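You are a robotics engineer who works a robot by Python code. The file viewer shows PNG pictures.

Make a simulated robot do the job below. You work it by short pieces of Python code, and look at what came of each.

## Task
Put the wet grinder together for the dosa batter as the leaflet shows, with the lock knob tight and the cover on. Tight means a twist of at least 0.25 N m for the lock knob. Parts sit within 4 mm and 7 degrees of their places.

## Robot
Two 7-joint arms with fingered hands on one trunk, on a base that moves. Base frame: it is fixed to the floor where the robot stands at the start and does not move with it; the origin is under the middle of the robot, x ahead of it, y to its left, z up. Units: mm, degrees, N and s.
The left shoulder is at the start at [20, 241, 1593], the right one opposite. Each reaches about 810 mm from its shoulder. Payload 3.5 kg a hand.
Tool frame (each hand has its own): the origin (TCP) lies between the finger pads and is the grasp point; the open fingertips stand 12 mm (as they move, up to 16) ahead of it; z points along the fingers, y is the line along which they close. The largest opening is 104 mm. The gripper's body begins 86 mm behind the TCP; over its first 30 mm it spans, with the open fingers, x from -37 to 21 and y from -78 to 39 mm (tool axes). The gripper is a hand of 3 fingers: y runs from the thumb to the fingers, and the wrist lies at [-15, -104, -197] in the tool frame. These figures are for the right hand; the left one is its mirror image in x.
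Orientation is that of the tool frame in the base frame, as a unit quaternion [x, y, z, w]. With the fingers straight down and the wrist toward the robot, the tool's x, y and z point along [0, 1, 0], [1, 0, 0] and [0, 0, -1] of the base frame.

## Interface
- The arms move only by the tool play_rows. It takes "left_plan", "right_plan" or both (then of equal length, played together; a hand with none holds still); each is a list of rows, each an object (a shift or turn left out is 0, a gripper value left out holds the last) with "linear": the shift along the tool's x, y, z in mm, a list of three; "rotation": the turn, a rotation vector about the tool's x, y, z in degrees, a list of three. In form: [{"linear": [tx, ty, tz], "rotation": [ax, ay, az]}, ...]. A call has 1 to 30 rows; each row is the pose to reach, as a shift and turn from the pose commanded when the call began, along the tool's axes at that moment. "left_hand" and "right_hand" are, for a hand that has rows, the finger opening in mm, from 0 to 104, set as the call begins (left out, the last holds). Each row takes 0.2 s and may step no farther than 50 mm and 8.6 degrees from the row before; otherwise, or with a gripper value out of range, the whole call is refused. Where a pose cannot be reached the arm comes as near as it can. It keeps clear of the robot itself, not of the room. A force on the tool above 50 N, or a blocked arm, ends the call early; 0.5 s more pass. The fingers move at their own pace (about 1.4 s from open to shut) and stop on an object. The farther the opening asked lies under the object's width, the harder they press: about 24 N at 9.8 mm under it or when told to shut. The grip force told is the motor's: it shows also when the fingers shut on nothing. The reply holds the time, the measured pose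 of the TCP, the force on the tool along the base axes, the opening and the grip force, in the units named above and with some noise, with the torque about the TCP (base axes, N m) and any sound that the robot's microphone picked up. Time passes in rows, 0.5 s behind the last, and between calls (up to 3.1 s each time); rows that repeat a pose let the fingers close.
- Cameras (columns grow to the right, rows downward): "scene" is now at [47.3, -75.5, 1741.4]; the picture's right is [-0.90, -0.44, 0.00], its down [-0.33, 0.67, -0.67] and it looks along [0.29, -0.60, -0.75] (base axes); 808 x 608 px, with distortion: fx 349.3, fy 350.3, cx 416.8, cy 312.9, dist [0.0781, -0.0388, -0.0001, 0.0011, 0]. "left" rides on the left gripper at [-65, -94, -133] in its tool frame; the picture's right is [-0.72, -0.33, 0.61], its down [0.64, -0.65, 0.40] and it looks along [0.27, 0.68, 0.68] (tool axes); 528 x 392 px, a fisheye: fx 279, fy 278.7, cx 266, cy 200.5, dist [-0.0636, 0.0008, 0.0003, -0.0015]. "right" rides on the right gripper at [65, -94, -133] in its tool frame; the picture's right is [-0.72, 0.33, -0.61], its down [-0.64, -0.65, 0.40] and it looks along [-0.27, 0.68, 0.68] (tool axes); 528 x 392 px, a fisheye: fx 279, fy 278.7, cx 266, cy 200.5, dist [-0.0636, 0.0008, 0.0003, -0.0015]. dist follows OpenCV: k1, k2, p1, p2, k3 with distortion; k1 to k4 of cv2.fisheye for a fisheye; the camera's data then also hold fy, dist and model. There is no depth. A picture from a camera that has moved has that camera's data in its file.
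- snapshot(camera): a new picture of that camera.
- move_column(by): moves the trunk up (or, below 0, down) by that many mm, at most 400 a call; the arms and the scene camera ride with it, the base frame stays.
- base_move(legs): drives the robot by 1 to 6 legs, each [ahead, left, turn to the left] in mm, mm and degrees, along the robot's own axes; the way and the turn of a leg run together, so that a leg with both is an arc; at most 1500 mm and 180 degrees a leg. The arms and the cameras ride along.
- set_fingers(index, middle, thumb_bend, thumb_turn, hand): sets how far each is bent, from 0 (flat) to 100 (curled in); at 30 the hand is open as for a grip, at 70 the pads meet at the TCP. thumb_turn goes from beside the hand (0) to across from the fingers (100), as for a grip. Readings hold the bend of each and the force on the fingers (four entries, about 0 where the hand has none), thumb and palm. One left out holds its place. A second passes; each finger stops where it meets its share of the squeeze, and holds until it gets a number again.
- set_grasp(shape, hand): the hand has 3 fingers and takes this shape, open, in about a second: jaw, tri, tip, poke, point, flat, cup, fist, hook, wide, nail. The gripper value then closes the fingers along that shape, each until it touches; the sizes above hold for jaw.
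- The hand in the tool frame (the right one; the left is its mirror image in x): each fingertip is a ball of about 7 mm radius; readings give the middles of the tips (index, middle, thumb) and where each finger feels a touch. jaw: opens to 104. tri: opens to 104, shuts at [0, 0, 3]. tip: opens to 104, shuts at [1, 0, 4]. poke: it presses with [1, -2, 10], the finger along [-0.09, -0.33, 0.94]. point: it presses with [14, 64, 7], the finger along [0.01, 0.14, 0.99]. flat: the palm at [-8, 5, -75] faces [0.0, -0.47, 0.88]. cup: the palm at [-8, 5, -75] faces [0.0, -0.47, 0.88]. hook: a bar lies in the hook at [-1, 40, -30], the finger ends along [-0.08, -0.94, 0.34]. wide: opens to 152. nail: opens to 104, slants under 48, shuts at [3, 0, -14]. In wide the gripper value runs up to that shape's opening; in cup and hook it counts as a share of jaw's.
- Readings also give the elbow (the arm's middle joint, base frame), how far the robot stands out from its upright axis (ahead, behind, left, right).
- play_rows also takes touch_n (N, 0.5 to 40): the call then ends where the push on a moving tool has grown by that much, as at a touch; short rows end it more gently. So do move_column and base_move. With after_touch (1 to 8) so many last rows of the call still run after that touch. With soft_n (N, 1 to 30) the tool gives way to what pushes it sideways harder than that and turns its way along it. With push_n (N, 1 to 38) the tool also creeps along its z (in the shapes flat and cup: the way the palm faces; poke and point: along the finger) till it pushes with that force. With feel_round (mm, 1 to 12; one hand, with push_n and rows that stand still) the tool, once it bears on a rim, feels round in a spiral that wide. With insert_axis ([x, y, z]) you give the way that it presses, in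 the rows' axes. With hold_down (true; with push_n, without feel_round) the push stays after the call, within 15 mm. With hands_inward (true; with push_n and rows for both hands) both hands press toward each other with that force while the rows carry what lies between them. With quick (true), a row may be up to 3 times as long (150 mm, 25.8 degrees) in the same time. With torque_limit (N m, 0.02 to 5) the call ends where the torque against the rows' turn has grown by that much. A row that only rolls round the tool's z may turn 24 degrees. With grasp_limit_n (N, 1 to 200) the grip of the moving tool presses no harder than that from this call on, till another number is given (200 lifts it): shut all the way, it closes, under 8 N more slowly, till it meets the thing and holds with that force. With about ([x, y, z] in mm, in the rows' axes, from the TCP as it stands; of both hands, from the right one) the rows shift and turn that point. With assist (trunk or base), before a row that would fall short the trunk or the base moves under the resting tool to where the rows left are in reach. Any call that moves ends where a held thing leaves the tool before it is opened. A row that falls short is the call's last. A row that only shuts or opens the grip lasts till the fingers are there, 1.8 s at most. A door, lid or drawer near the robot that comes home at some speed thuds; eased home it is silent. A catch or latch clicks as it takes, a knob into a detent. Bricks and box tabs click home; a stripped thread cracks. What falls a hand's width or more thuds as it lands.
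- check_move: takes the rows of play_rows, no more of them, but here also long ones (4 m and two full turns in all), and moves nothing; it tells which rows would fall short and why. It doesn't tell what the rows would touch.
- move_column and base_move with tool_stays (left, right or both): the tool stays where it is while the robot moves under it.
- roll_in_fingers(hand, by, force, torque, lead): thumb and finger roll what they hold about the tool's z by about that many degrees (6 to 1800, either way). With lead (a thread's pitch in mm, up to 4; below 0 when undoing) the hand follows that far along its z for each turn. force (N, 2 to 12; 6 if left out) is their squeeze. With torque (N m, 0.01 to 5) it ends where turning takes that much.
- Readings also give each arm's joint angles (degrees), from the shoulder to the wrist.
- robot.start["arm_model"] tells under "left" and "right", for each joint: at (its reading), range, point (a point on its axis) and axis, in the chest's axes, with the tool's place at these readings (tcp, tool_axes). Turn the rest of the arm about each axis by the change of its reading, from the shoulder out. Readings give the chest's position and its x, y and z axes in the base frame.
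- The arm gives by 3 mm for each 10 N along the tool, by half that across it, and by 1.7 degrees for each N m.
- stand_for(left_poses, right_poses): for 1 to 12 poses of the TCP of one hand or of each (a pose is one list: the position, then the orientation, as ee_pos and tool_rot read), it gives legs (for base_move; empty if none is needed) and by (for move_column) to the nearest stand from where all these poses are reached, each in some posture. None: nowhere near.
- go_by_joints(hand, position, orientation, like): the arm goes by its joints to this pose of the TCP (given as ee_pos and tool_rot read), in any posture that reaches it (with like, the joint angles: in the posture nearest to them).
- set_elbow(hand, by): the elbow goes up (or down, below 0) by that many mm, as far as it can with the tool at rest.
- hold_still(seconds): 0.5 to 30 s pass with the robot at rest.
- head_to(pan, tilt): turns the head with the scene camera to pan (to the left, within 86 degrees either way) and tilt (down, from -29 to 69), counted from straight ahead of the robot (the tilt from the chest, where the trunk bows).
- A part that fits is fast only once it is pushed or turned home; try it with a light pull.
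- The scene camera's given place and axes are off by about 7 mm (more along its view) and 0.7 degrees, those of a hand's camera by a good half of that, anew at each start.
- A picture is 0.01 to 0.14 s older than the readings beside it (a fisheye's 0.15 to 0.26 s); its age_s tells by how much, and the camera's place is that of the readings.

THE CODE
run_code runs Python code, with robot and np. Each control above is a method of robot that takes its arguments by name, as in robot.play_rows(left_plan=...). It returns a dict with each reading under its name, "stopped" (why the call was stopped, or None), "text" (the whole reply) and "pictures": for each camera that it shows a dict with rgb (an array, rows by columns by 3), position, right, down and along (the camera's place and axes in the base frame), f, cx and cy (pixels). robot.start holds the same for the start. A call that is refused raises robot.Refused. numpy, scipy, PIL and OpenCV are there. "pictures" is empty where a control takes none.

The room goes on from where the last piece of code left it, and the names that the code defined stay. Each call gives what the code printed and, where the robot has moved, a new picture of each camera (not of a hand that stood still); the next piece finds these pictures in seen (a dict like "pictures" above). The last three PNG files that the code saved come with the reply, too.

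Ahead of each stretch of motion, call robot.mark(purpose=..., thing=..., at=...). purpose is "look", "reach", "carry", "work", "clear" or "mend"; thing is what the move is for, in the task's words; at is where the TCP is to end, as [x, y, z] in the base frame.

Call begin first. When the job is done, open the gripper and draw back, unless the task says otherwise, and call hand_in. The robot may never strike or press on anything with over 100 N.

Request:
begin()

```text
The code runs in /workdir/runs/start0.
clock: 0.0
left_ee_pos: [282.4, -26.4, 1132.2]
left_tool_rot: [0.707, 0.707, 0.0, 0.0]
left_wrist_force: [0.2, -0.4, 0.5]
left_wrist_torque: [-0.04, -0.02, -0.01]
left_gripper_width: 103.5
left_grasp_force: 0.1
left_shape: jaw
left_bend: [30.0, 30.0, 30.0, 97.0]
left_finger forces: [0.0, 0.1, 0.0, 0.0, 0.0, 0.0]
left_fingertips: [[-6.3, 58.4, 2.6], [11.2, 58.6, 3.6], [0.0, -58.5, 2.0]]
left_joint angles: [4.6, 4.3, -63.5, 105.3, -26.9, -86.3, 61.9]
left_elbow: [55.0, 238.3, 1291.7]
right_ee_pos: [132.3, -577.7, 1074.6]
right_tool_rot: [0.707, 0.707, 0.0, 0.0]
right_wrist_force: [-0.6, -0.1, -0.7]
right_wrist_torque: [0.0, 0.02, -0.01]
right_gripper_width: 103.5
right_grasp_force: 0.1
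right_shape: jaw
right_bend: [30.0, 30.0, 30.0, 97.0]
right_finger forces: [0.2, 0.1, 0.1, 0.0, 0.0, 0.1]
right_fingertips: [[6.5, 57.7, 2.7], [-11.1, 58.7, 3.7], [0.2, -58.6, 1.8]]
right_joint angles: [-35.9, 22.3, 49.4, 81.6, -103.3, 55.2, 113.9]
right_elbow: [-123.3, -375.6, 1361.0]
trunk travel left (down, up): [-687.0, 67.0]
robot x, y, heading: [1.4, -1.3, -0.5]
stands out: [358.0, 240.0, 307.0, 642.0]
chest position: [1.4, -0.1, 1592.9]
chest axes: [[1.0, 0.0, -0.0011], [0.0, 1.0, 0.0], [0.0011, 0.0, 1.0]]
head pan, tilt: [-64.1, 48.3]
at 0 s; pictures: scene, right, left
```

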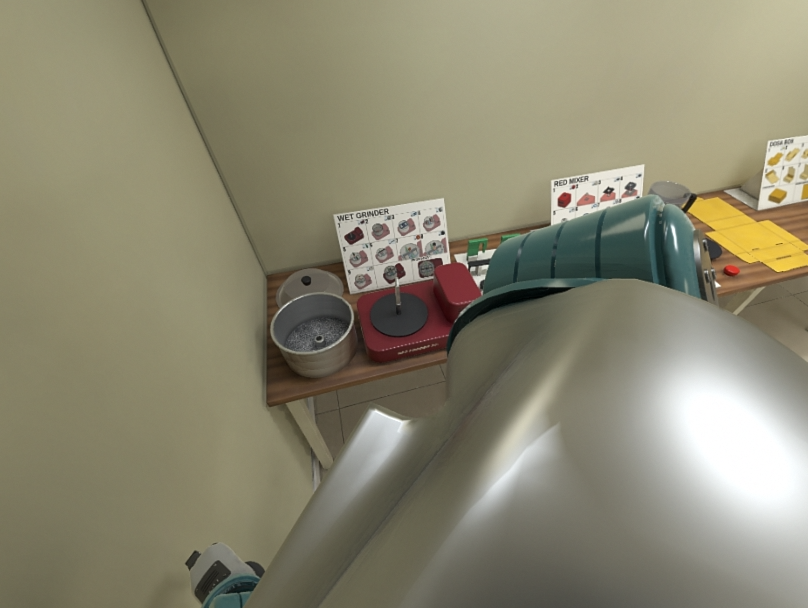

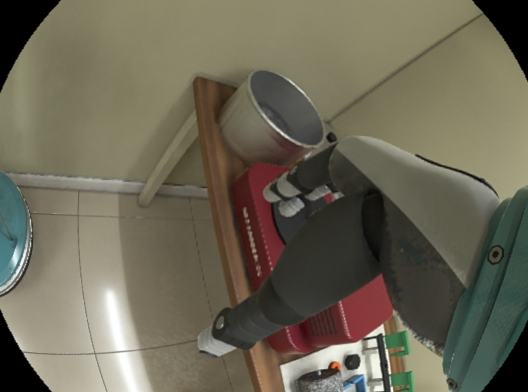

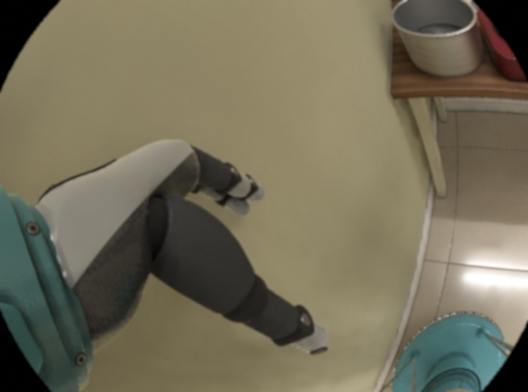

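```python
import numpy as np, cv2
from PIL import Image
print(robot.start.keys())
P=robot.start['pictures']
for k,v in P.items():
    print(k,{a:(b if a!='rgb' else b.shape) for a,b in v.items()})
print(robot.start['arm_model'])
def crop(pic,x0,y0,x1,y1,s=4,name='c.png'):
    im=Image.fromarray(np.asarray(pic['rgb']).astype(np.uint8)).crop((x0,y0,x1,y1))
    im=im.resize((int((x1-x0)*s),int((y1-y0)*s)),Image.LANCZOS); im.save(name)
crop(P['scene'],250,180,550,420,4,'a.png')
crop(P['scene'],325,190,465,300,8,'b.png')
print([m for m in dir(robot) if not m.startswith('_')])
```

```text
dict_keys(['stopped', 'text', 'clock', 'left_ee_pos', 'left_tool_rot', 'left_wrist_force', 'left_wrist_torque', 'left_gripper_width', 'left_grasp_force', 'left_shape', 'left_bend', 'left_finger forces', 'left_fingertips', 'left_joint angles', 'left_elbow', 'right_ee_pos', 'right_tool_rot', 'right_wrist_force', 'right_wrist_torque', 'right_gripper_width', 'right_grasp_force', 'right_shape', 'right_bend', 'right_finger forces', 'right_fingertips', 'right_joint angles', 'right_elbow', 'trunk travel left (down, up)', 'robot x, y, heading', 'stands out', 'chest position', 'chest axes', 'head pan, tilt', 'pictures', 'arm_model'])
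scene {'position': array([  47.3,  -75.5, 1741.4]), 'right': array([-0.8992, -0.4374,  0.    ]), 'down': array([-0.3267,  0.6715, -0.6651]), 'along': array([ 0.2909, -0.598 , -0.7468]), 'f': 349.3, 'cx': 416.8, 'cy': 312.9, 'fy': 350.3, 'dist': array([ 0.0781, -0.0388, -0.0001,  0.0011,  0.    ]), 'model': 'radial', 'age_s': 0.094, 'rgb': (608, 808, 3)}
right {'position': array([  37.4, -512.6, 1206.8]), 'right': array([ 0.3264, -0.7194,  0.6131]), 'down': array([-0.652 , -0.6411, -0.4051]), 'along': array([ 0.6844, -0.2675, -0.6783]), 'f': 279.0, 'cx': 266.0, 'cy': 200.5, 'fy': 278.7, 'dist': array([-0.0636,  0.0008,  0.0003, -0.0015]), 'model': 'fisheye', 'age_s': 0.241, 'rgb': (392, 528, 3)}
left {'position': array([ 188.8,  -90.8, 1264.1]), 'right': array([-0.3267, -0.7184, -0.6141]), 'down': array([-0.6518,  0.6418, -0.4041]), 'along': array([ 0.6845,  0.2682, -0.6779]), 'f': 279.0, 'cx': 266.0, 'cy': 200.5, 'fy': 278.7, 'dist': array([-0.0636,  0.0008,  0.0003, -0.0015]), 'model': 'fisheye', 'age_s': 0.187, 'rgb': (392, 528, 3)}
{'left': {'at': [4.61, 4.35, -63.47, 105.34, -26.91, -86.35, 61.92], 'range': [[-66.0, 170.0], [-23.0, 147.0], [-147.0, 147.0], [2.0, 144.0], [-164.0, 164.0], [-115.0, 115.0], [-172.0, 172.0]], 'point': [[20.0, 173.5, 0.0], [20.0, 240.5, 0.0], [27.2, 247.4, -89.9], [57.1, 237.8, -300.7], [99.6, 154.6, -307.8], [177.8, -12.0, -263.8], [211.0, -12.0, -307.7]], 'axis': [[0.0, -1.0, 0.0], [0.9968, 0.0, 0.0803], [-0.0801, -0.0758, 0.9939], [-0.8891, -0.4453, -0.1056], [-0.4134, 0.8804, -0.2323], [-0.704, -0.4708, -0.5317], [-0.6027, 0.0, 0.798]], 'slides': [False, False, False, False, False, False, False], 'tcp': [282.5, -27.1, -460.9], 'tool_axes': [[-0.0001, 1.0, 0.0], [1.0, 0.0001, 0.0011], [0.0011, 0.0, -1.0]]}, 'right': {'at': [-35.91, 22.34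, 49.43, 81.61, -103.34, 55.17, 113.9], 'range': [[-66.0, 170.0], [-23.0, 147.0], [-147.0, 147.0], [2.0, 144.0], [-164.0, 164.0], [-115.0, 115.0], [-172.0, 172.0]], 'point': [[20.0, -173.5, 0.0], [20.0, -240.5, 0.0], [-29.1, -274.9, -67.8], [-123.6, -375.3, -230.2], [-87.7, -450.1, -273.6], [27.7, -592.1, -322.0], [60.9, -592.1, -365.8]], 'axis': [[0.0, -1.0, 0.0], [-0.8099, 0.0, 0.5866], [-0.5425, -0.3801, -0.7491], [-0.4702, -0.6016, 0.6457], [0.6095, -0.7505, -0.2554], [0.7296, 0.405, 0.5511], [0.6027, 0.0, -0.7979]], 'slides': [False, False, False, False, False, False, False], 'tcp': [132.4, -577.0, -519.1], 'tool_axes': [[0.0001, 1.0, 0.0001], [1.0, -0.0001, 0.0012], [0.0012, 0.0001, -1.0]]}}
['Refused', 'start']
at 0 s; pictures: a.png, b.png
```

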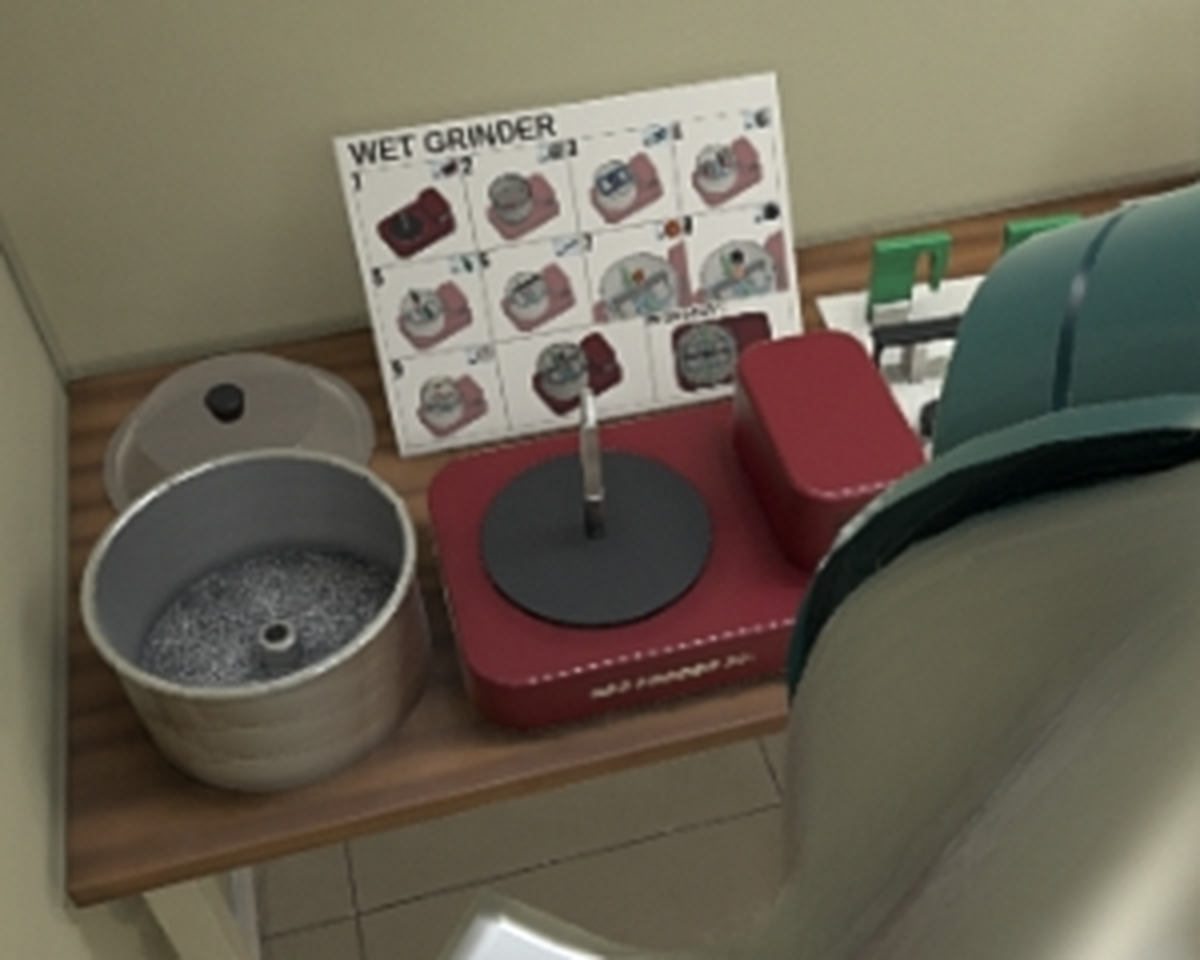

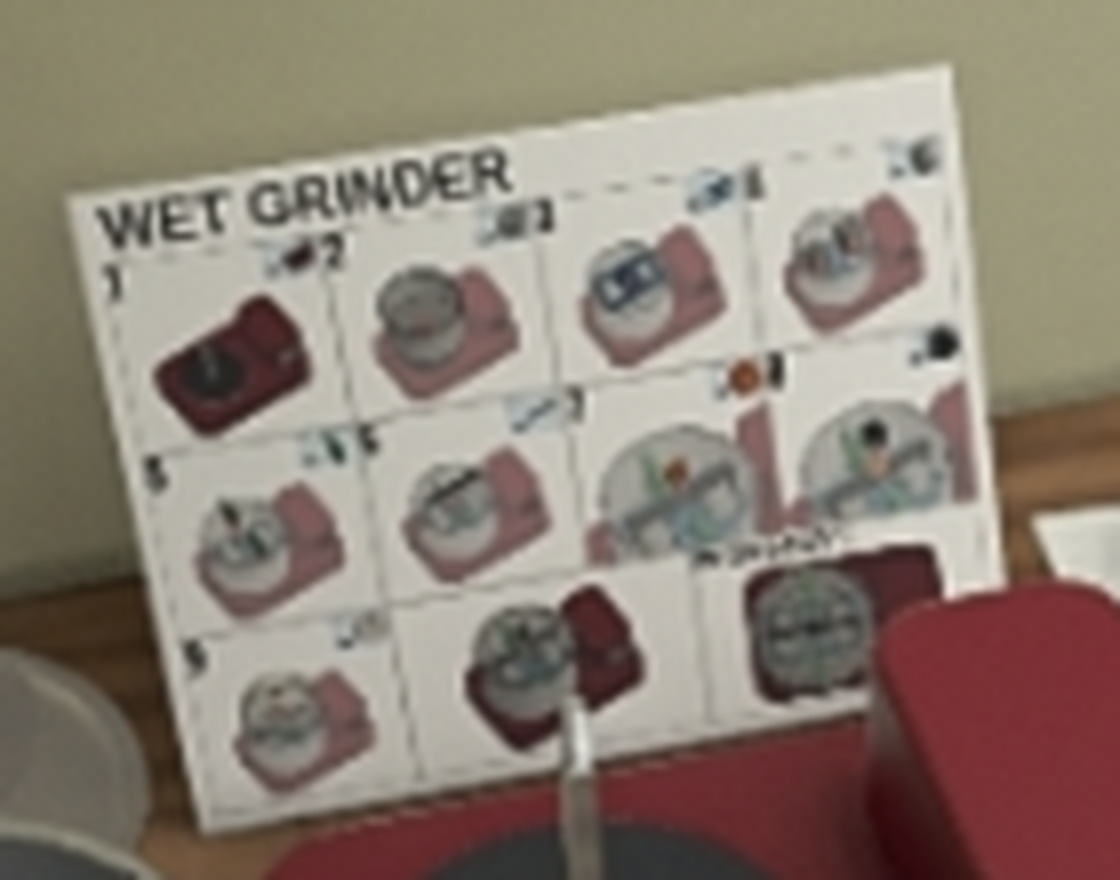

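```python
from scipy.spatial.transform import Rotation as R
def ray(pic,u,v):
    K=np.array([[pic['f'],0,pic['cx']],[0,pic.get('fy',pic['f']),pic['cy']],[0,0,1.]])
    pt=np.array([[[u,v]]],float)
    if pic['model']=='fisheye':
        n=cv2.fisheye.undistortPoints(pt,K,np.array(pic['dist'],float).reshape(4,1))[0,0]
    else:
        n=cv2.undistortPointsIter(pt,K,np.array(pic['dist'],float),None,None,(3,100,1e-9))[0,0]
    d=n[0]*np.array(pic['right'])+n[1]*np.array(pic['down'])+np.array(pic['along'])
    return np.array(pic['position'],float),d/np.linalg.norm(d)
def proj(pic,X):
    X=np.atleast_2d(np.array(X,float))-pic['position']
    c=np.stack([X@pic['right'],X@pic['down'],X@pic['along']],1)
    d=pic['dist']
    if pic['model']=='fisheye':
        r=np.hypot(c[:,0],c[:,1]); th=np.arctan2(r,c[:,2])
        td=th*(1+d[0]*th**2+d[1]*th**4+d[2]*th**6+d[3]*th**8)
        x=td*c[:,0]/np.maximum(r,1e-9); y=td*c[:,1]/np.maximum(r,1e-9)
    else:
        a=c[:,0]/c[:,2]; b=c[:,1]/c[:,2]; r2=a*a+b*b
        k=1+d[0]*r2+d[1]*r2**2+d[4]*r2**3
        x=a*k+2*d[2]*a*b+d[3]*(r2+2*a*a); y=b*k+d[2]*(r2+2*b*b)+2*d[3]*a*b
    return np.stack([pic['f']*x+pic['cx'],pic['fy']*y+pic['cy']],1)
def onz(pic,u,v,z):
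    o,d=ray(pic,u,v); return o+d*(z-o[2])/d[2]
def tri(*obs):
    A=np.zeros((3,3));b=np.zeros(3);rs=[]
    for pic,u,v in obs:
        o,d=ray(pic,u,v); M=np.eye(3)-np.outer(d,d);A+=M;b+=M@o;rs.append((o,d))
    X=np.linalg.solve(A,b)
    return X.round(1),[round(float(np.linalg.norm(np.cross(X-o,d))),1) for o,d in rs]
np.set_printoptions(suppress=True,precision=1,linewidth=150)
P0=P
print('corner',tri((P['scene'],267.5,405.5),(P['right'],196,77),(P['left'],392,95)))
for z in (750,800,850):
  print(z,[onz(P['scene'],*p,z) for p in [(267.5,405.5),(267,275),(445,360),(450,241),(740,187),(730,290)]])
print('floor',onz(P['scene'],318,480,0),onz(P['left'],432,200,0),onz(P['left'],385,380,0),onz(P['right'],120,187,0))
crop(P['right'],150,40,450,392,3,'a.png')
crop(P['scene'],430,130,808,330,3,'b.png')
```

```text
corner (array([ 679.6, -334.4,  752.8]), [3.8, 1.7, 4.5])
750 [array([ 677.2, -333.2,  750. ]), array([1084.3, -786.2,  750. ]), array([ 254.4, -719.5,  750. ]), array([  489.7, -1336. ,   750. ]), array([ -709.4, -2410.5,   750. ]), array([ -605.4, -1506.4,   750. ])]
800 [array([ 645.4, -320.2,  800. ]), array([1032. , -750.3,  800. ]), array([ 243.9, -687.1,  800. ]), array([  467.4, -1272.4,   800. ]), array([ -671.2, -2292.7,   800. ]), array([ -572.5, -1434.2,   800. ])]
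850 [array([ 613.7, -307.2,  850. ]), array([ 979.7, -714.5,  850. ]), array([ 233.5, -654.6,  850. ]), array([  445.1, -1208.8,   850. ]), array([ -633. , -2174.9,   850. ]), array([ -539.6, -1362. ,   850. ])]
floor [ 685.6 -342.3    0. ] [ 712.3 -358.9    0. ] [125.5 286.4   0. ] [ 662.4 -284.6    0. ]
at 0 s; pictures: a.png, b.png
```

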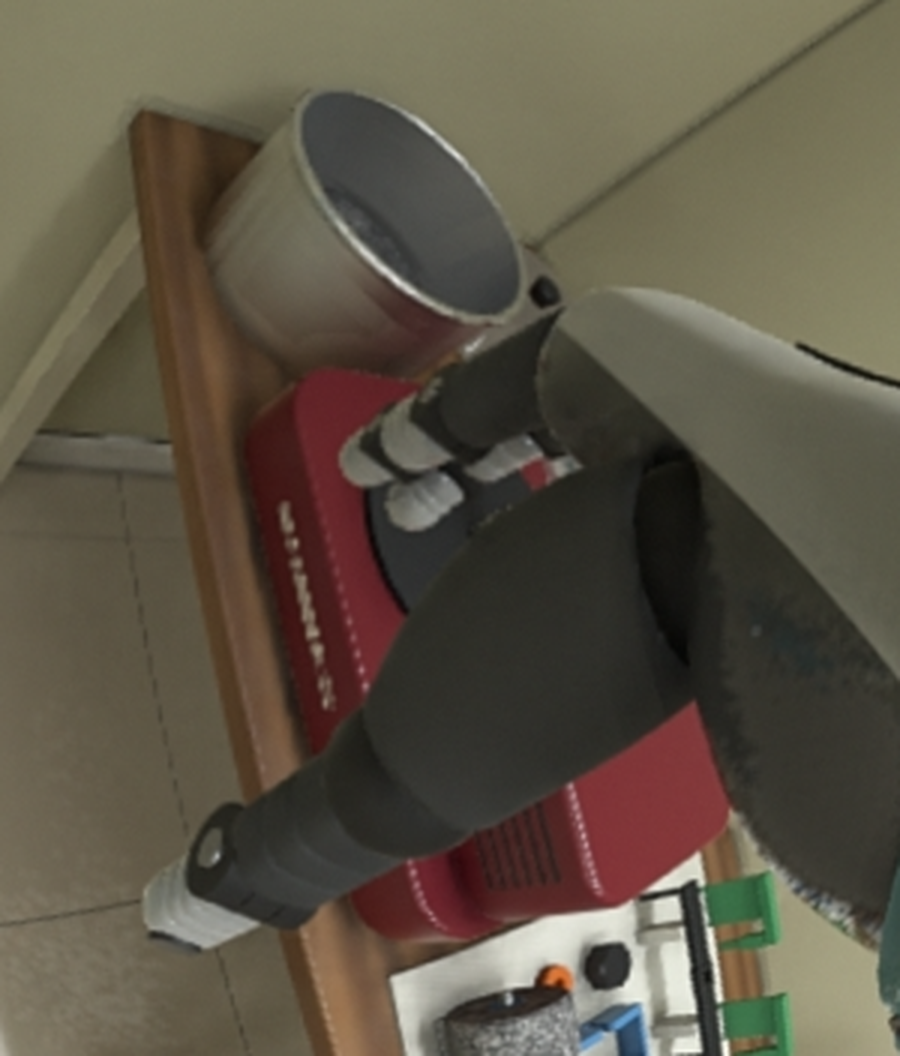

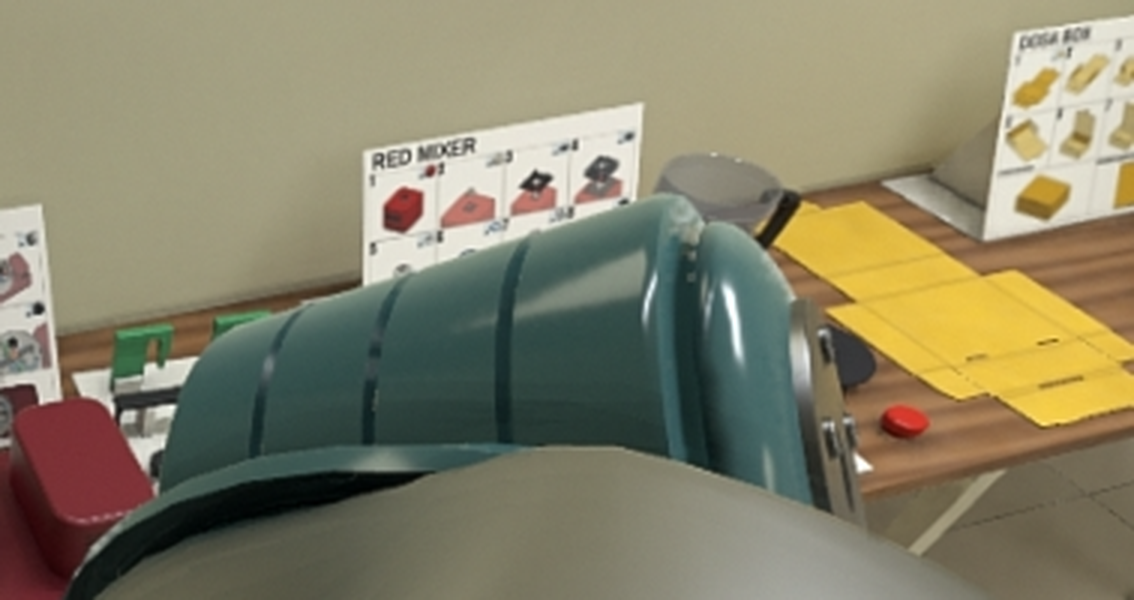

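```python
C0=np.array([678.,-333.5]); hd=np.radians(-47.6)
Wv=np.array([np.cos(hd),np.sin(hd)]); Uv=np.array([np.sin(hd),-np.cos(hd)])
def T(p):
    p=np.array(p,float); d=p[:2]-C0
    return np.array([d@Uv,d@Wv]+([p[2]] if len(p)>2 else []))
def B(u,w=None,z=None):
    if w is None: u,w,z=u
    p=C0+u*Uv+w*Wv
    return np.array([p[0],p[1],z],float)
print('robot',T([0,0]))
S=P0['scene'];Rr=P0['right'];L=P0['left']
print('disc',[T(onz(S,398.5,314,z)) for z in (800,830,860)])
print('lid knob',T(tri((S,306,280),(Rr,331.5,137))[0]),tri((S,306,280),(Rr,331.5,137))[1])
print('drum',[T(onz(S,312,322,z)) for z in (880,900,920)])
print('tray corner',T(onz(Rr,280,364,752)),T(onz(S,454,254,752)))
print('knob',T(onz(Rr,352,362,770)),'orange',T(onz(Rr,335,366,760)))
print('leaflet',T(onz(S,350,294,750)),T(onz(S,451,266,750)))
print('motor',[T(onz(S,u,v,920)) for u,v in [(435,266),(462,262),(452,305)]])
```

```text
robot [ 275.8 -703.5]
disc [array([464.6, 201.7, 800. ]), array([459.1, 175.7, 830. ]), array([453.6, 149.6, 860. ])]
lid knob [165.2 444.9 824.1] [1.9, 1.9]
drum [array([175.5, 177.7, 880. ]), array([178.2, 159.3, 900. ]), array([180.9, 140.9, 920. ])]
tray corner [749.9  59.3 752. ] [798.9 517.4 752. ]
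knob [840.  274.9 770. ] orange [824.  216.6 760. ]
leaflet [315.3 402.6 750. ] [759.3 447.6 750. ]
motor [array([624.6, 281.5, 920. ]), array([724.5, 274.4, 920. ]), array([616.9,  86.1, 920. ])]
at 0 s; pictures: none, as the robot has not moved
```

```python
last=robot.start
def leg_to(u,w,heading=-47.6,st=None):
    st=st or last
    x,y,h=st['robot x, y, heading']
    d=B(u,w,0)[:2]-np.array([x,y]); h=np.radians(h)
    dl=np.array([np.cos(h)*d[0]+np.sin(h)*d[1],-np.sin(h)*d[0]+np.cos(h)*d[1]])
    th=np.radians(heading)-h
    if abs(th)>1e-3:
        V=np.array([[np.sin(th),-(1-np.cos(th))],[1-np.cos(th),np.sin(th)]])/th
        dl=np.linalg.solve(V,dl)
    return [float(dl[0]),float(dl[1]),float(np.degrees(th))]
lg=leg_to(570,-400); print(lg)
robot.mark(purpose='reach',thing='wet grinder',at=B(600,-120,1132).tolist())
last=robot.base_move(legs=[lg]); print(last['text'])
last=robot.head_to(pan=-5,tilt=50); 
print(T(last['robot x, y, heading'][:2]))
```

```text
[163.38102196863437, -401.54153999789855, -47.1]
clock: 3.0
left_ee_pos: [160.4, -648.0, 1131.4]
left_tool_rot: [0.931, 0.364, 0.001, 0.0]
left_wrist_force: [-0.3, 0.8, -0.4]
left_wrist_torque: [0.05, -0.01, 0.01]
left_gripper_width: 103.5
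left_grasp_force: 0.1
left_shape: jaw
left_bend: [30.0, 30.0, 30.0, 97.0]
left_finger forces: [0.0, 0.1, 0.0, 0.1, 0.1, 0.1]
left_fingertips: [[-6.3, 58.4, 2.6], [11.2, 58.6, 3.6], [0.0, -58.5, 2.0]]
left_joint angles: [4.6, 4.4, -63.5, 105.4, -26.9, -86.3, 61.9]
left_elbow: [200.3, -301.3, 1294.9]
right_ee_pos: [-345.6, -912.8, 1073.2]
right_tool_rot: [0.931, 0.365, 0.001, -0.001]
right_wrist_force: [-0.8, -1.1, 1.1]
right_wrist_torque: [0.03, -0.02, -0.01]
right_gripper_width: 103.5
right_grasp_force: 0.1
right_shape: jaw
right_bend: [30.0, 30.0, 30.0, 97.0]
right_finger forces: [0.1, 0.0, 0.0, 0.0, 0.0, 0.1]
right_fingertips: [[6.5, 57.7, 2.7], [-11.1, 58.7, 3.7], [0.2, -58.6, 1.8]]
right_joint angles: [-35.9, 22.3, 49.4, 81.6, -103.3, 55.2, 113.9]
right_elbow: [-374.3, -586.4, 1362.9]
trunk travel left (down, up): [-687.0, 67.0]
robot x, y, heading: [-12.6, -421.8, -47.1]
stands out: [359.0, 240.0, 306.0, 643.0]
chest position: [-13.1, -423.0, 1592.2]
chest axes: [[0.68, -0.7332, -0.0013], [0.7332, 0.68, 0.0008], [0.0003, -0.0015, 1.0]]
head pan, tilt: [-64.1, 48.3]
[ 569.7 -400.4]
at 5 s; pictures: scene, right, left
```

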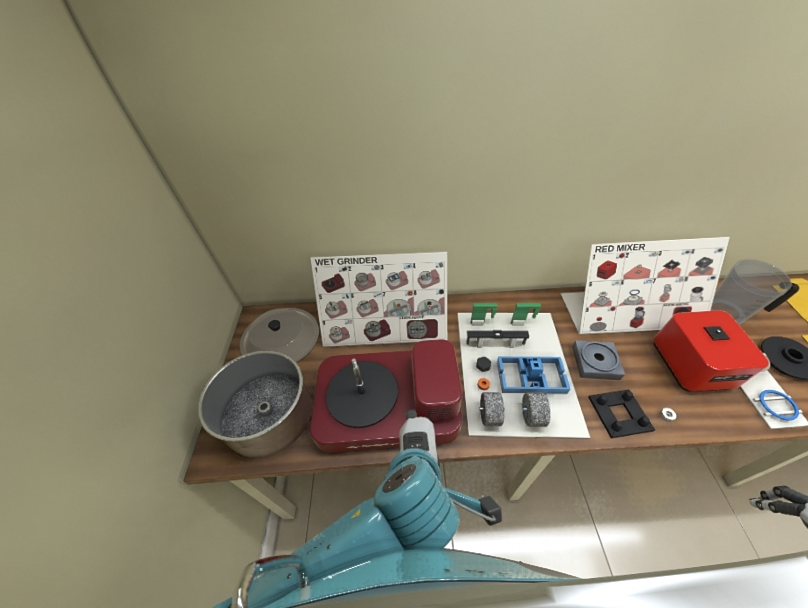

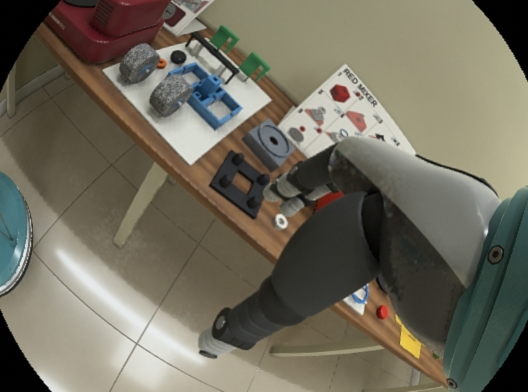

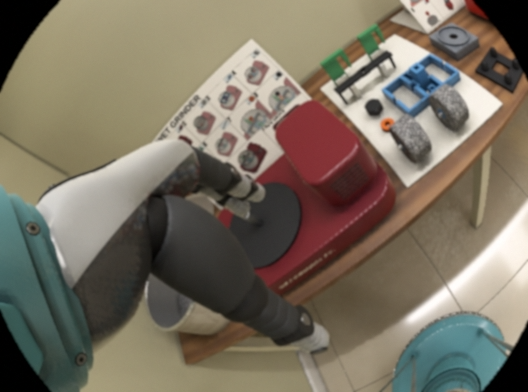

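```python
P1=dict(seen)
S=P1['scene']
print({a:b for a,b in S.items() if a!='rgb'})
crop(S,445,290,605,450,7,'a.png')
crop(S,300,245,460,355,8,'b.png')
crop(S,190,295,470,470,4.5,'c.png')
```

```text
{'position': array([  45.5, -495.2, 1739. ]), 'right': array([-0.8, -0.6,  0. ]), 'down': array([-0.5,  0.6, -0.6]), 'along': array([ 0.4, -0.5, -0.8]), 'f': 349.3, 'cx': 416.8, 'cy': 312.9, 'fy': 350.3, 'dist': array([ 0.1, -0. , -0. ,  0. ,  0. ]), 'model': 'radial', 'age_s': 0.082}
at 5 s; pictures: a.png, b.png, c.png
```

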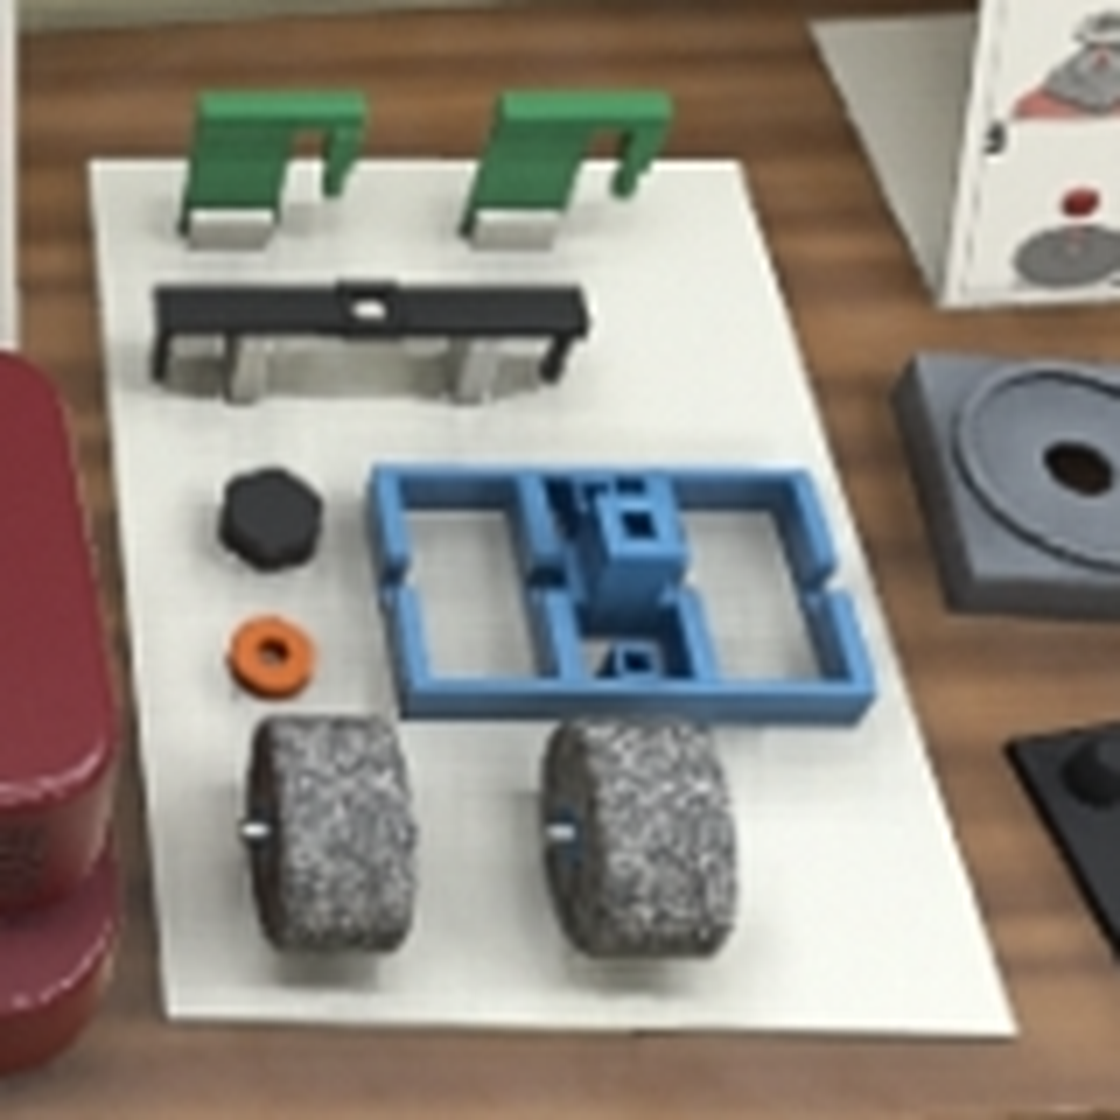

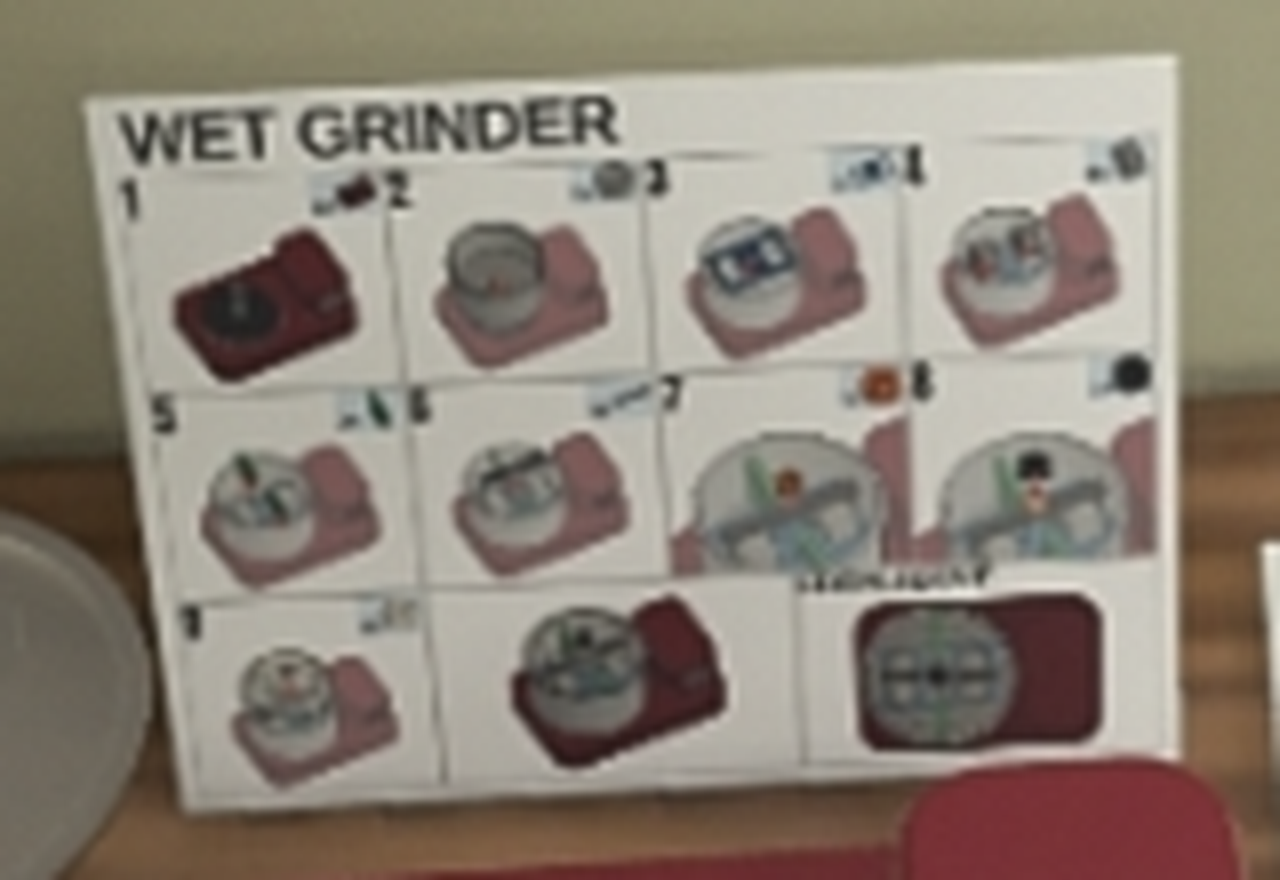

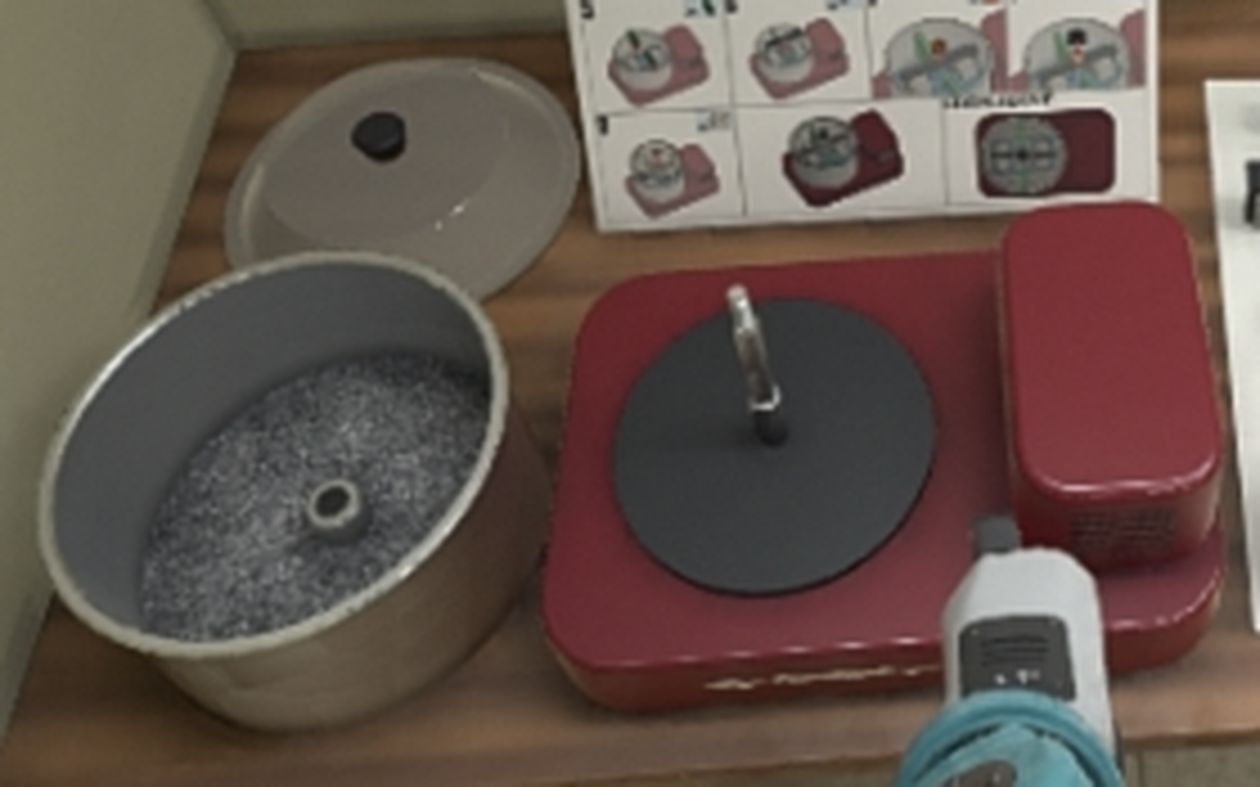

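```python
import pickle
M=np.array([[Uv[0],Uv[1],0],[Wv[0],Wv[1],0],[0,0,1.]])   # base->table
O3=np.array([C0[0],C0[1],0.])
def tp(pic):
    q=dict(pic); q['position']=M@(np.array(pic['position'],float)-O3)
    for k in('right','down','along'):
        q[k]=M@np.array(pic[k],float)
    A=np.stack([q['right'],q['down'],q['along']],1); U_,_,Vt=np.linalg.svd(A); A=U_@Vt
    q['right'],q['down'],q['along']=A.T
    return q
V={}
def keep(tag,pics,st=None):
    for k,p in pics.items():
        q=tp(p); q['cam']=k; q['st']={a:b for a,b in (st or last).items() if a not in('pictures','text','arm_model')}
        V[tag+k[0]]=q
keep('0',P0,robot.start); keep('1',P1)
s0,s1=V['0s'],V['1s']
f=lambda x,y:(445+x/7-.5,290+y/7-.5)
g=lambda x,y:(190+x/4.5-.5,295+y/4.5-.5)
h0=lambda x,y:(250+x/4-.5,180+y/4-.5)
print('edge',[onz(s1,*p,750) for p in [(184,481),(440,461),(700,443),(244,306),(560,288)]])
print('sheet',[onz(s1,*f(*p),750) for p in [(90,160),(740,160),(1018,1034),(166,1016)]])
print('shaft tip',tri((s0,*h0(586,390)),(s1,*g(737,291))))
print('shaft foot',tri((s0,*h0(596,532)),(s1,*g(772,434))))
print('drum tube',tri((s0,*h0(277,634)),(s1,*g(333,501))))
print('lid knob',tri((s0,*h0(225,398)),(s1,*g(377,131))))
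print('wiper',tri((s0,*h0(876,240)),(s1,*f(198,94))))
def Rt(yaw=0,pitch=0,roll=0):
    # yaw: ccw from above; pitch>0 tips the fingers ahead (away from the wrist); roll about tool y
    R0=np.array([[-1,0,0],[0,1,0],[0,0,-1.]]).T
    return R.from_euler('z',yaw,degrees=True).as_matrix()@R.from_euler('x',pitch,degrees=True).as_matrix()@R.from_euler('y',roll,degrees=True).as_matrix()@R0
def pose_b(p,Rm): return list(map(float,B(p)))+list(map(float,R.from_matrix(M.T@Rm).as_quat()))
def cur(h,st=None):
    st=st or last
    return T(st[h+'_ee_pos']),M@R.from_quat(st[h+'_tool_rot']).as_matrix()
print(cur('left'),cur('right'))
c=np.array([175,160]);c2=np.array([460,175]);e=np.array([-np.sin(np.radians(30)),np.cos(np.radians(30))])*122
Lp=[pose_b([*(c+e),880],Rt(30)),pose_b([*(c+e),1150],Rt(30)),pose_b([*(c2+e),1150],Rt(30)),pose_b([*(c2+e),970],Rt(30))]
Rp=[pose_b([*(c-e),880],Rt(30)),pose_b([*(c-e),1150],Rt(30)),pose_b([*(c2-e),1150],Rt(30)),pose_b([*(c2-e),970],Rt(30))]
r=robot.stand_for(left_poses=Lp,right_poses=Rp); print(r)
```

```text
edge [array([ -0.8,   7.6, 750. ]), array([663.4,  -3.3, 750. ]), array([1378.1,   -3.6,  750. ]), array([  7.5, 606.2, 750. ]), array([1206.8,  602.3,  750. ])]
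sheet [array([792.8, 512.1, 750. ]), array([1130.1,  484.8,  750. ]), array([1089.,   31.,  750.]), array([752.2,  60.9, 750. ])]
shaft tip (array([ 457.7,  172. , 1006.5]), [0.5, 0.5])
shaft foot (array([458. , 170.5, 844.2]), [0.4, 0.4])
drum tube (array([180.1, 171.2, 802.9]), [0.1, 0.1])
lid knob (array([166.4, 443.9, 832.9]), [0.5, 0.5])
wiper (array([821. , 440.3, 879.9]), [0.2, 0.2])
(array([ 593.7, -116.9, 1131.4]), array([[-1., -0., -0.],
       [-0.,  1.,  0.],
       [ 0.,  0., -1.]])) (array([1146. , -262.7, 1073.7]), array([[-1., -0.,  0.],
       [-0.,  1.,  0.],
       [ 0.,  0., -1.]]))
{'stopped': None, 'text': 'legs: [[150.0, 225.0, 0.0], [0.0, 0.0, -15.0]]\nby: -300.0', 'legs': [[150.0, 225.0, 0.0], [0.0, 0.0, -15.0]], 'by': -300.0, 'pictures': {}}
at 5 s; pictures: scene
```

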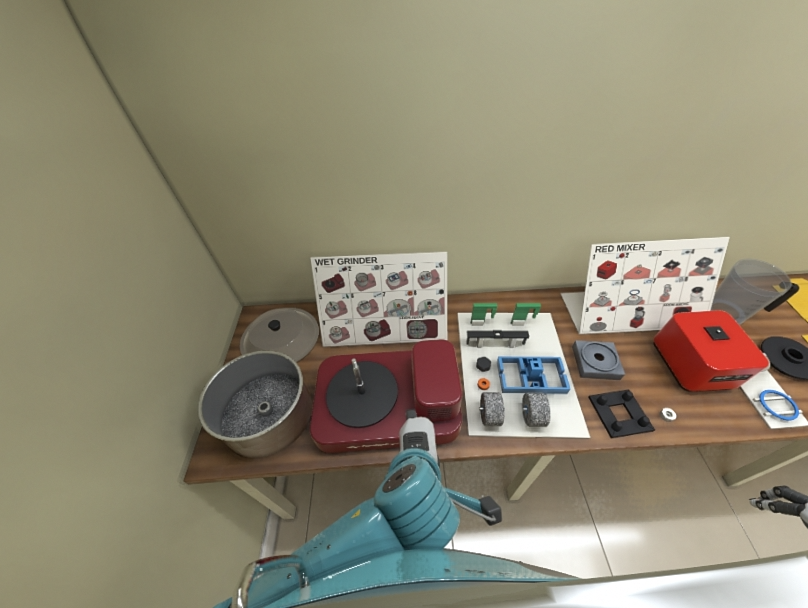

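```python
from scipy.optimize import least_squares
AM=robot.start['arm_model']
def fk(h,q,full=False):
    m=AM[h]; Rm=np.eye(3); t=np.zeros(3); pts=[];axs=[]
    for i in range(7):
        a=np.array(m['axis'][i]);a=a/np.linalg.norm(a);p=np.array(m['point'][i])
        pts.append(Rm@p+t);axs.append(Rm@a)
        th=np.radians(q[i]-m['at'][i]);K=np.array([[0,-a[2],a[1]],[a[2],0,-a[0]],[-a[1],a[0],0]])
        Ri=np.eye(3)+np.sin(th)*K+(1-np.cos(th))*K@K
        t=Rm@(p-Ri@p)+t; Rm=Rm@Ri
    P_=Rm@np.array(m['tcp'])+t; Ro=Rm@np.array(m['tool_axes']).T
    return (P_,Ro,np.array(pts),np.array(axs)) if full else (P_,Ro)
def chest(st=None):
    st=st or last
    return T(st['chest position']),M@np.array(st['chest axes']).T
def chest_at(u,w,z,yaw=0):
    return np.array([u,w,z],float),R.from_euler('z',90+yaw,degrees=True).as_matrix()
def ik(h,p,Rm,ch,q0,it=60):
    cp,cR=ch; pt=cR.T@(np.array(p,float)-cp); Rg=cR.T@Rm
    rg=np.array(AM[h]['range']); q=np.array(q0,float); mid=rg.mean(1); hw=(rg[:,1]-rg[:,0])/2
    for k in range(it):
        P_,Ro,pts,axs=fk(h,q,True)
        e=np.r_[pt-P_,R.from_matrix(Rg@Ro.T).as_rotvec()*200]
        J=np.vstack([np.cross(axs,P_-pts).T,axs.T*200])
        Jp=J.T@np.linalg.inv(J@J.T+400*np.eye(6))
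        x=(q-mid)/hw; n=-(x**7)*0.15 if k<it-15 else np.zeros(7)
        dq=Jp@e+(np.eye(7)-np.linalg.pinv(J)@J)@n
        dq=dq*min(1,0.3/max(1e-9,abs(dq).max()))
        q=np.clip(q+np.degrees(dq),rg[:,0]+1,rg[:,1]-1)
    P_,Ro,pts,axs=fk(h,q,True)
    err=np.linalg.norm(pt-P_)+np.linalg.norm(R.from_matrix(Rg@Ro.T).as_rotvec())*200
    return q,round(err,1),(cR@pts.T).T+cp
print(chest())
for h in('left','right'):
    P_,Ro,pts,_=fk(h,last[h+'_joint angles'],True); cp,cR=chest(); print(cR@P_+cp,cur(h)[0],cR@pts[3]+cp,T(last[h+'_elbow']))
def circ(c,r,z,n=360):
    a=np.linspace(0,2*np.pi,n,endpoint=False); return np.stack([c[0]+r*np.cos(a),c[1]+r*np.sin(a),np.full(n,z)],1)
def fitcirc(obs,x0,fixz=None):
    def res(x):
        z=x[3] if fixz is None else fixz
        return [np.linalg.norm(onz(p,u,v,z)[:2]-x[:2])-x[2] for p,u,v in obs]
    s=least_squares(res,x0); return s.x,np.abs(s.fun).max()
rim1=[(47,505),(75,420),(180,305),(320,258),(440,280),(500,370),(480,480),(400,575),(300,630),(190,652),(90,610)]
rim0=[(88,600),(125,520),(200,468),(280,453),(360,472),(410,540),(385,620),(300,680),(215,694),(130,670)]
print('rim',fitcirc([(s1,*g(*p)) for p in rim1]+[(s0,*h0(*p)) for p in rim0],[175,160,120,900]))
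d1=[(615,460),(670,340),(790,297),(900,345),(935,430),(880,540),(760,592),(660,555)]
d0=[(482,540),(520,475),(605,450),(690,485),(712,540),(670,600),(590,624),(510,595)]
print('disc',fitcirc([(s1,*g(*p)) for p in d1]+[(s0,*h0(*p)) for p in d0],[460,170,100,840]))
```

```text
(array([ 569.8, -399.5, 1592. ]), array([[-0., -1.,  0.],
       [ 1., -0.,  0.],
       [-0.,  0.,  1.]]))
[ 595.4 -117.6 1130.8] [ 593.7 -116.9 1131.4] [ 331.9 -344.6 1291.2] [ 330.9 -344.4 1294.4]
[1145.2 -263.3 1072.5] [1146.  -262.7 1073.7] [ 945.9 -520.5 1361.8] [ 947.6 -522.8 1362.9]
rim (array([180.7, 169.7, 123.8, 893.5]), np.float64(1.9167842369227373))
disc (array([459.4, 172.5,  99.1, 841.4]), np.float64(1.9701576146715638))
at 5 s; pictures: none, as the robot has not moved
```

```python
import time
c=np.array([180.7,169.7]);c2=np.array([458.5,171.5])
def chain(h,poses,ch,q0):
    out=[];q=q0
    for p,Rm in poses:
        q,e,pts=ik(h,p,Rm,ch,q,40); out.append((q,e,pts))
    return out
t0=time.time()
for (u,w,z) in [(400,-250,1340),(430,-250,1340),(400,-250,1290),(380,-230,1340)]:
  for phi in (20,40):
    e=np.array([-np.sin(np.radians(phi)),np.cos(np.radians(phi))])*122
    ch=chest_at(u,w,z)
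    s=''
    for h,sg in(('left',1),('right',-1)):
        o=chain(h,[([*(cc+sg*e),zz],Rt(phi)) for cc,zz in((c,1000),(c,875),(c,1150),(c2,1150),(c2,967))],ch,last[h+'_joint angles'])
        s+=f" {h} err {[float(x[1]) for x in o]} elbow u {[int(x[2][3][0]) for x in o]}"
    print((u,w,z),phi,s)
print(time.time()-t0)
```

```text
(400, -250, 1340) 20  left err [0.0, 0.0, 0.0, 0.0, 0.0] elbow u [47, 67, 13, 199, 204] right err [387.3, 277.4, 297.8, 195.1, 150.4] elbow u [506, 512, 505, 585, 626]
(400, -250, 1340) 40  left err [0.0, 0.0, 27.3, 46.3, 0.0] elbow u [65, 80, 50, 258, 233] right err [191.3, 186.7, 149.7, 124.6, 0.0] elbow u [537, 542, 508, 663, 655]
(430, -250, 1340) 20  left err [0.0, 0.0, 0.0, 0.0, 0.0] elbow u [57, 80, 22, 199, 203] right err [380.1, 270.9, 306.2, 221.5, 188.1] elbow u [535, 542, 535, 600, 639]
(430, -250, 1340) 40  left err [0.0, 0.0, 0.3, 20.1, 0.0] elbow u [72, 91, 37, 188, 193] right err [205.6, 201.6, 160.9, 138.3, 2.8] elbow u [550, 553, 537, 655, 680]
(400, -250, 1290) 20  left err [0.0, 0.0, 0.0, 0.0, 0.0] elbow u [47, 57, 3, 191, 190] right err [385.3, 340.8, 280.7, 301.7, 149.3] elbow u [505, 509, 506, 552, 627]
(400, -250, 1290) 40  left err [0.0, 0.0, 70.2, 62.1, 0.0] elbow u [70, 80, 104, 282, 249] right err [187.6, 190.7, 143.8, 219.2, 0.0] elbow u [525, 544, 509, 661, 660]
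(380, -230, 1340) 20  left err [0.0, 0.0, 0.0, 0.0, 0.0] elbow u [33, 49, -4, 187, 192] right err [414.3, 300.8, 314.7, 186.5, 133.0] elbow u [486, 491, 484, 575, 616]
(380, -230, 1340) 40  left err [0.0, 0.0, 29.1, 47.7, 0.0] elbow u [57, 69, 137, 265, 232] right err [196.6, 191.6, 162.8, 114.1, 0.0] elbow u [531, 536, 487, 668, 642]
2.7207913398742676
at 5 s; pictures: none, as the robot has not moved
```

```python
Z={}
for h in('left','right'):
    P_,Ro,pts,axs=fk(h,np.zeros(7),True); Z[h]=(P_,Ro,pts,axs)
    print(h,P_,'\n',Ro.round(3).tolist(),'\n',pts.round(1).tolist(),'\n',axs.round(3).tolist())
```

```text
left [ -15.3  225.5 -800.4] 
 [[0.0, 0.799, -0.602], [1.0, -0.0, 0.0], [-0.0, -0.602, -0.799]] 
 [[20.0, 173.5, 0.0], [20.0, 240.5, 0.0], [20.0, 240.5, -90.5], [48.7, 240.6, -301.6], [19.9, 240.6, -390.8], [19.9, 240.6, -580.0], [19.9, 240.6, -635.1]] 
 [[0.0, -1.0, 0.0], [1.0, 0.0, -0.0], [0.0, 0.0, 1.0], [-0.0, -1.0, 0.0], [0.0, 0.0, 1.0], [0.0, -1.0, 0.0], [-0.0, 0.0, 1.0]]
right [ -15.4 -225.6 -800.3] 
 [[-0.0, 0.799, -0.602], [1.0, 0.0, -0.0], [0.0, -0.602, -0.799]] 
 [[20.0, -173.5, 0.0], [20.0, -240.5, 0.0], [20.0, -240.5, -90.5], [48.7, -240.5, -301.6], [19.9, -240.6, -390.7], [20.0, -240.6, -580.0], [20.0, -240.6, -634.9]] 
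 [[0.0, -1.0, 0.0], [-1.0, 0.0, 0.0], [-0.0, -0.0, -1.0], [0.0, -1.0, -0.0], [-0.0, 0.0, -1.0], [0.0, -1.0, -0.0], [-0.0, 0.0, -1.0]]
at 5 s; pictures: none, as the robot has not moved
```

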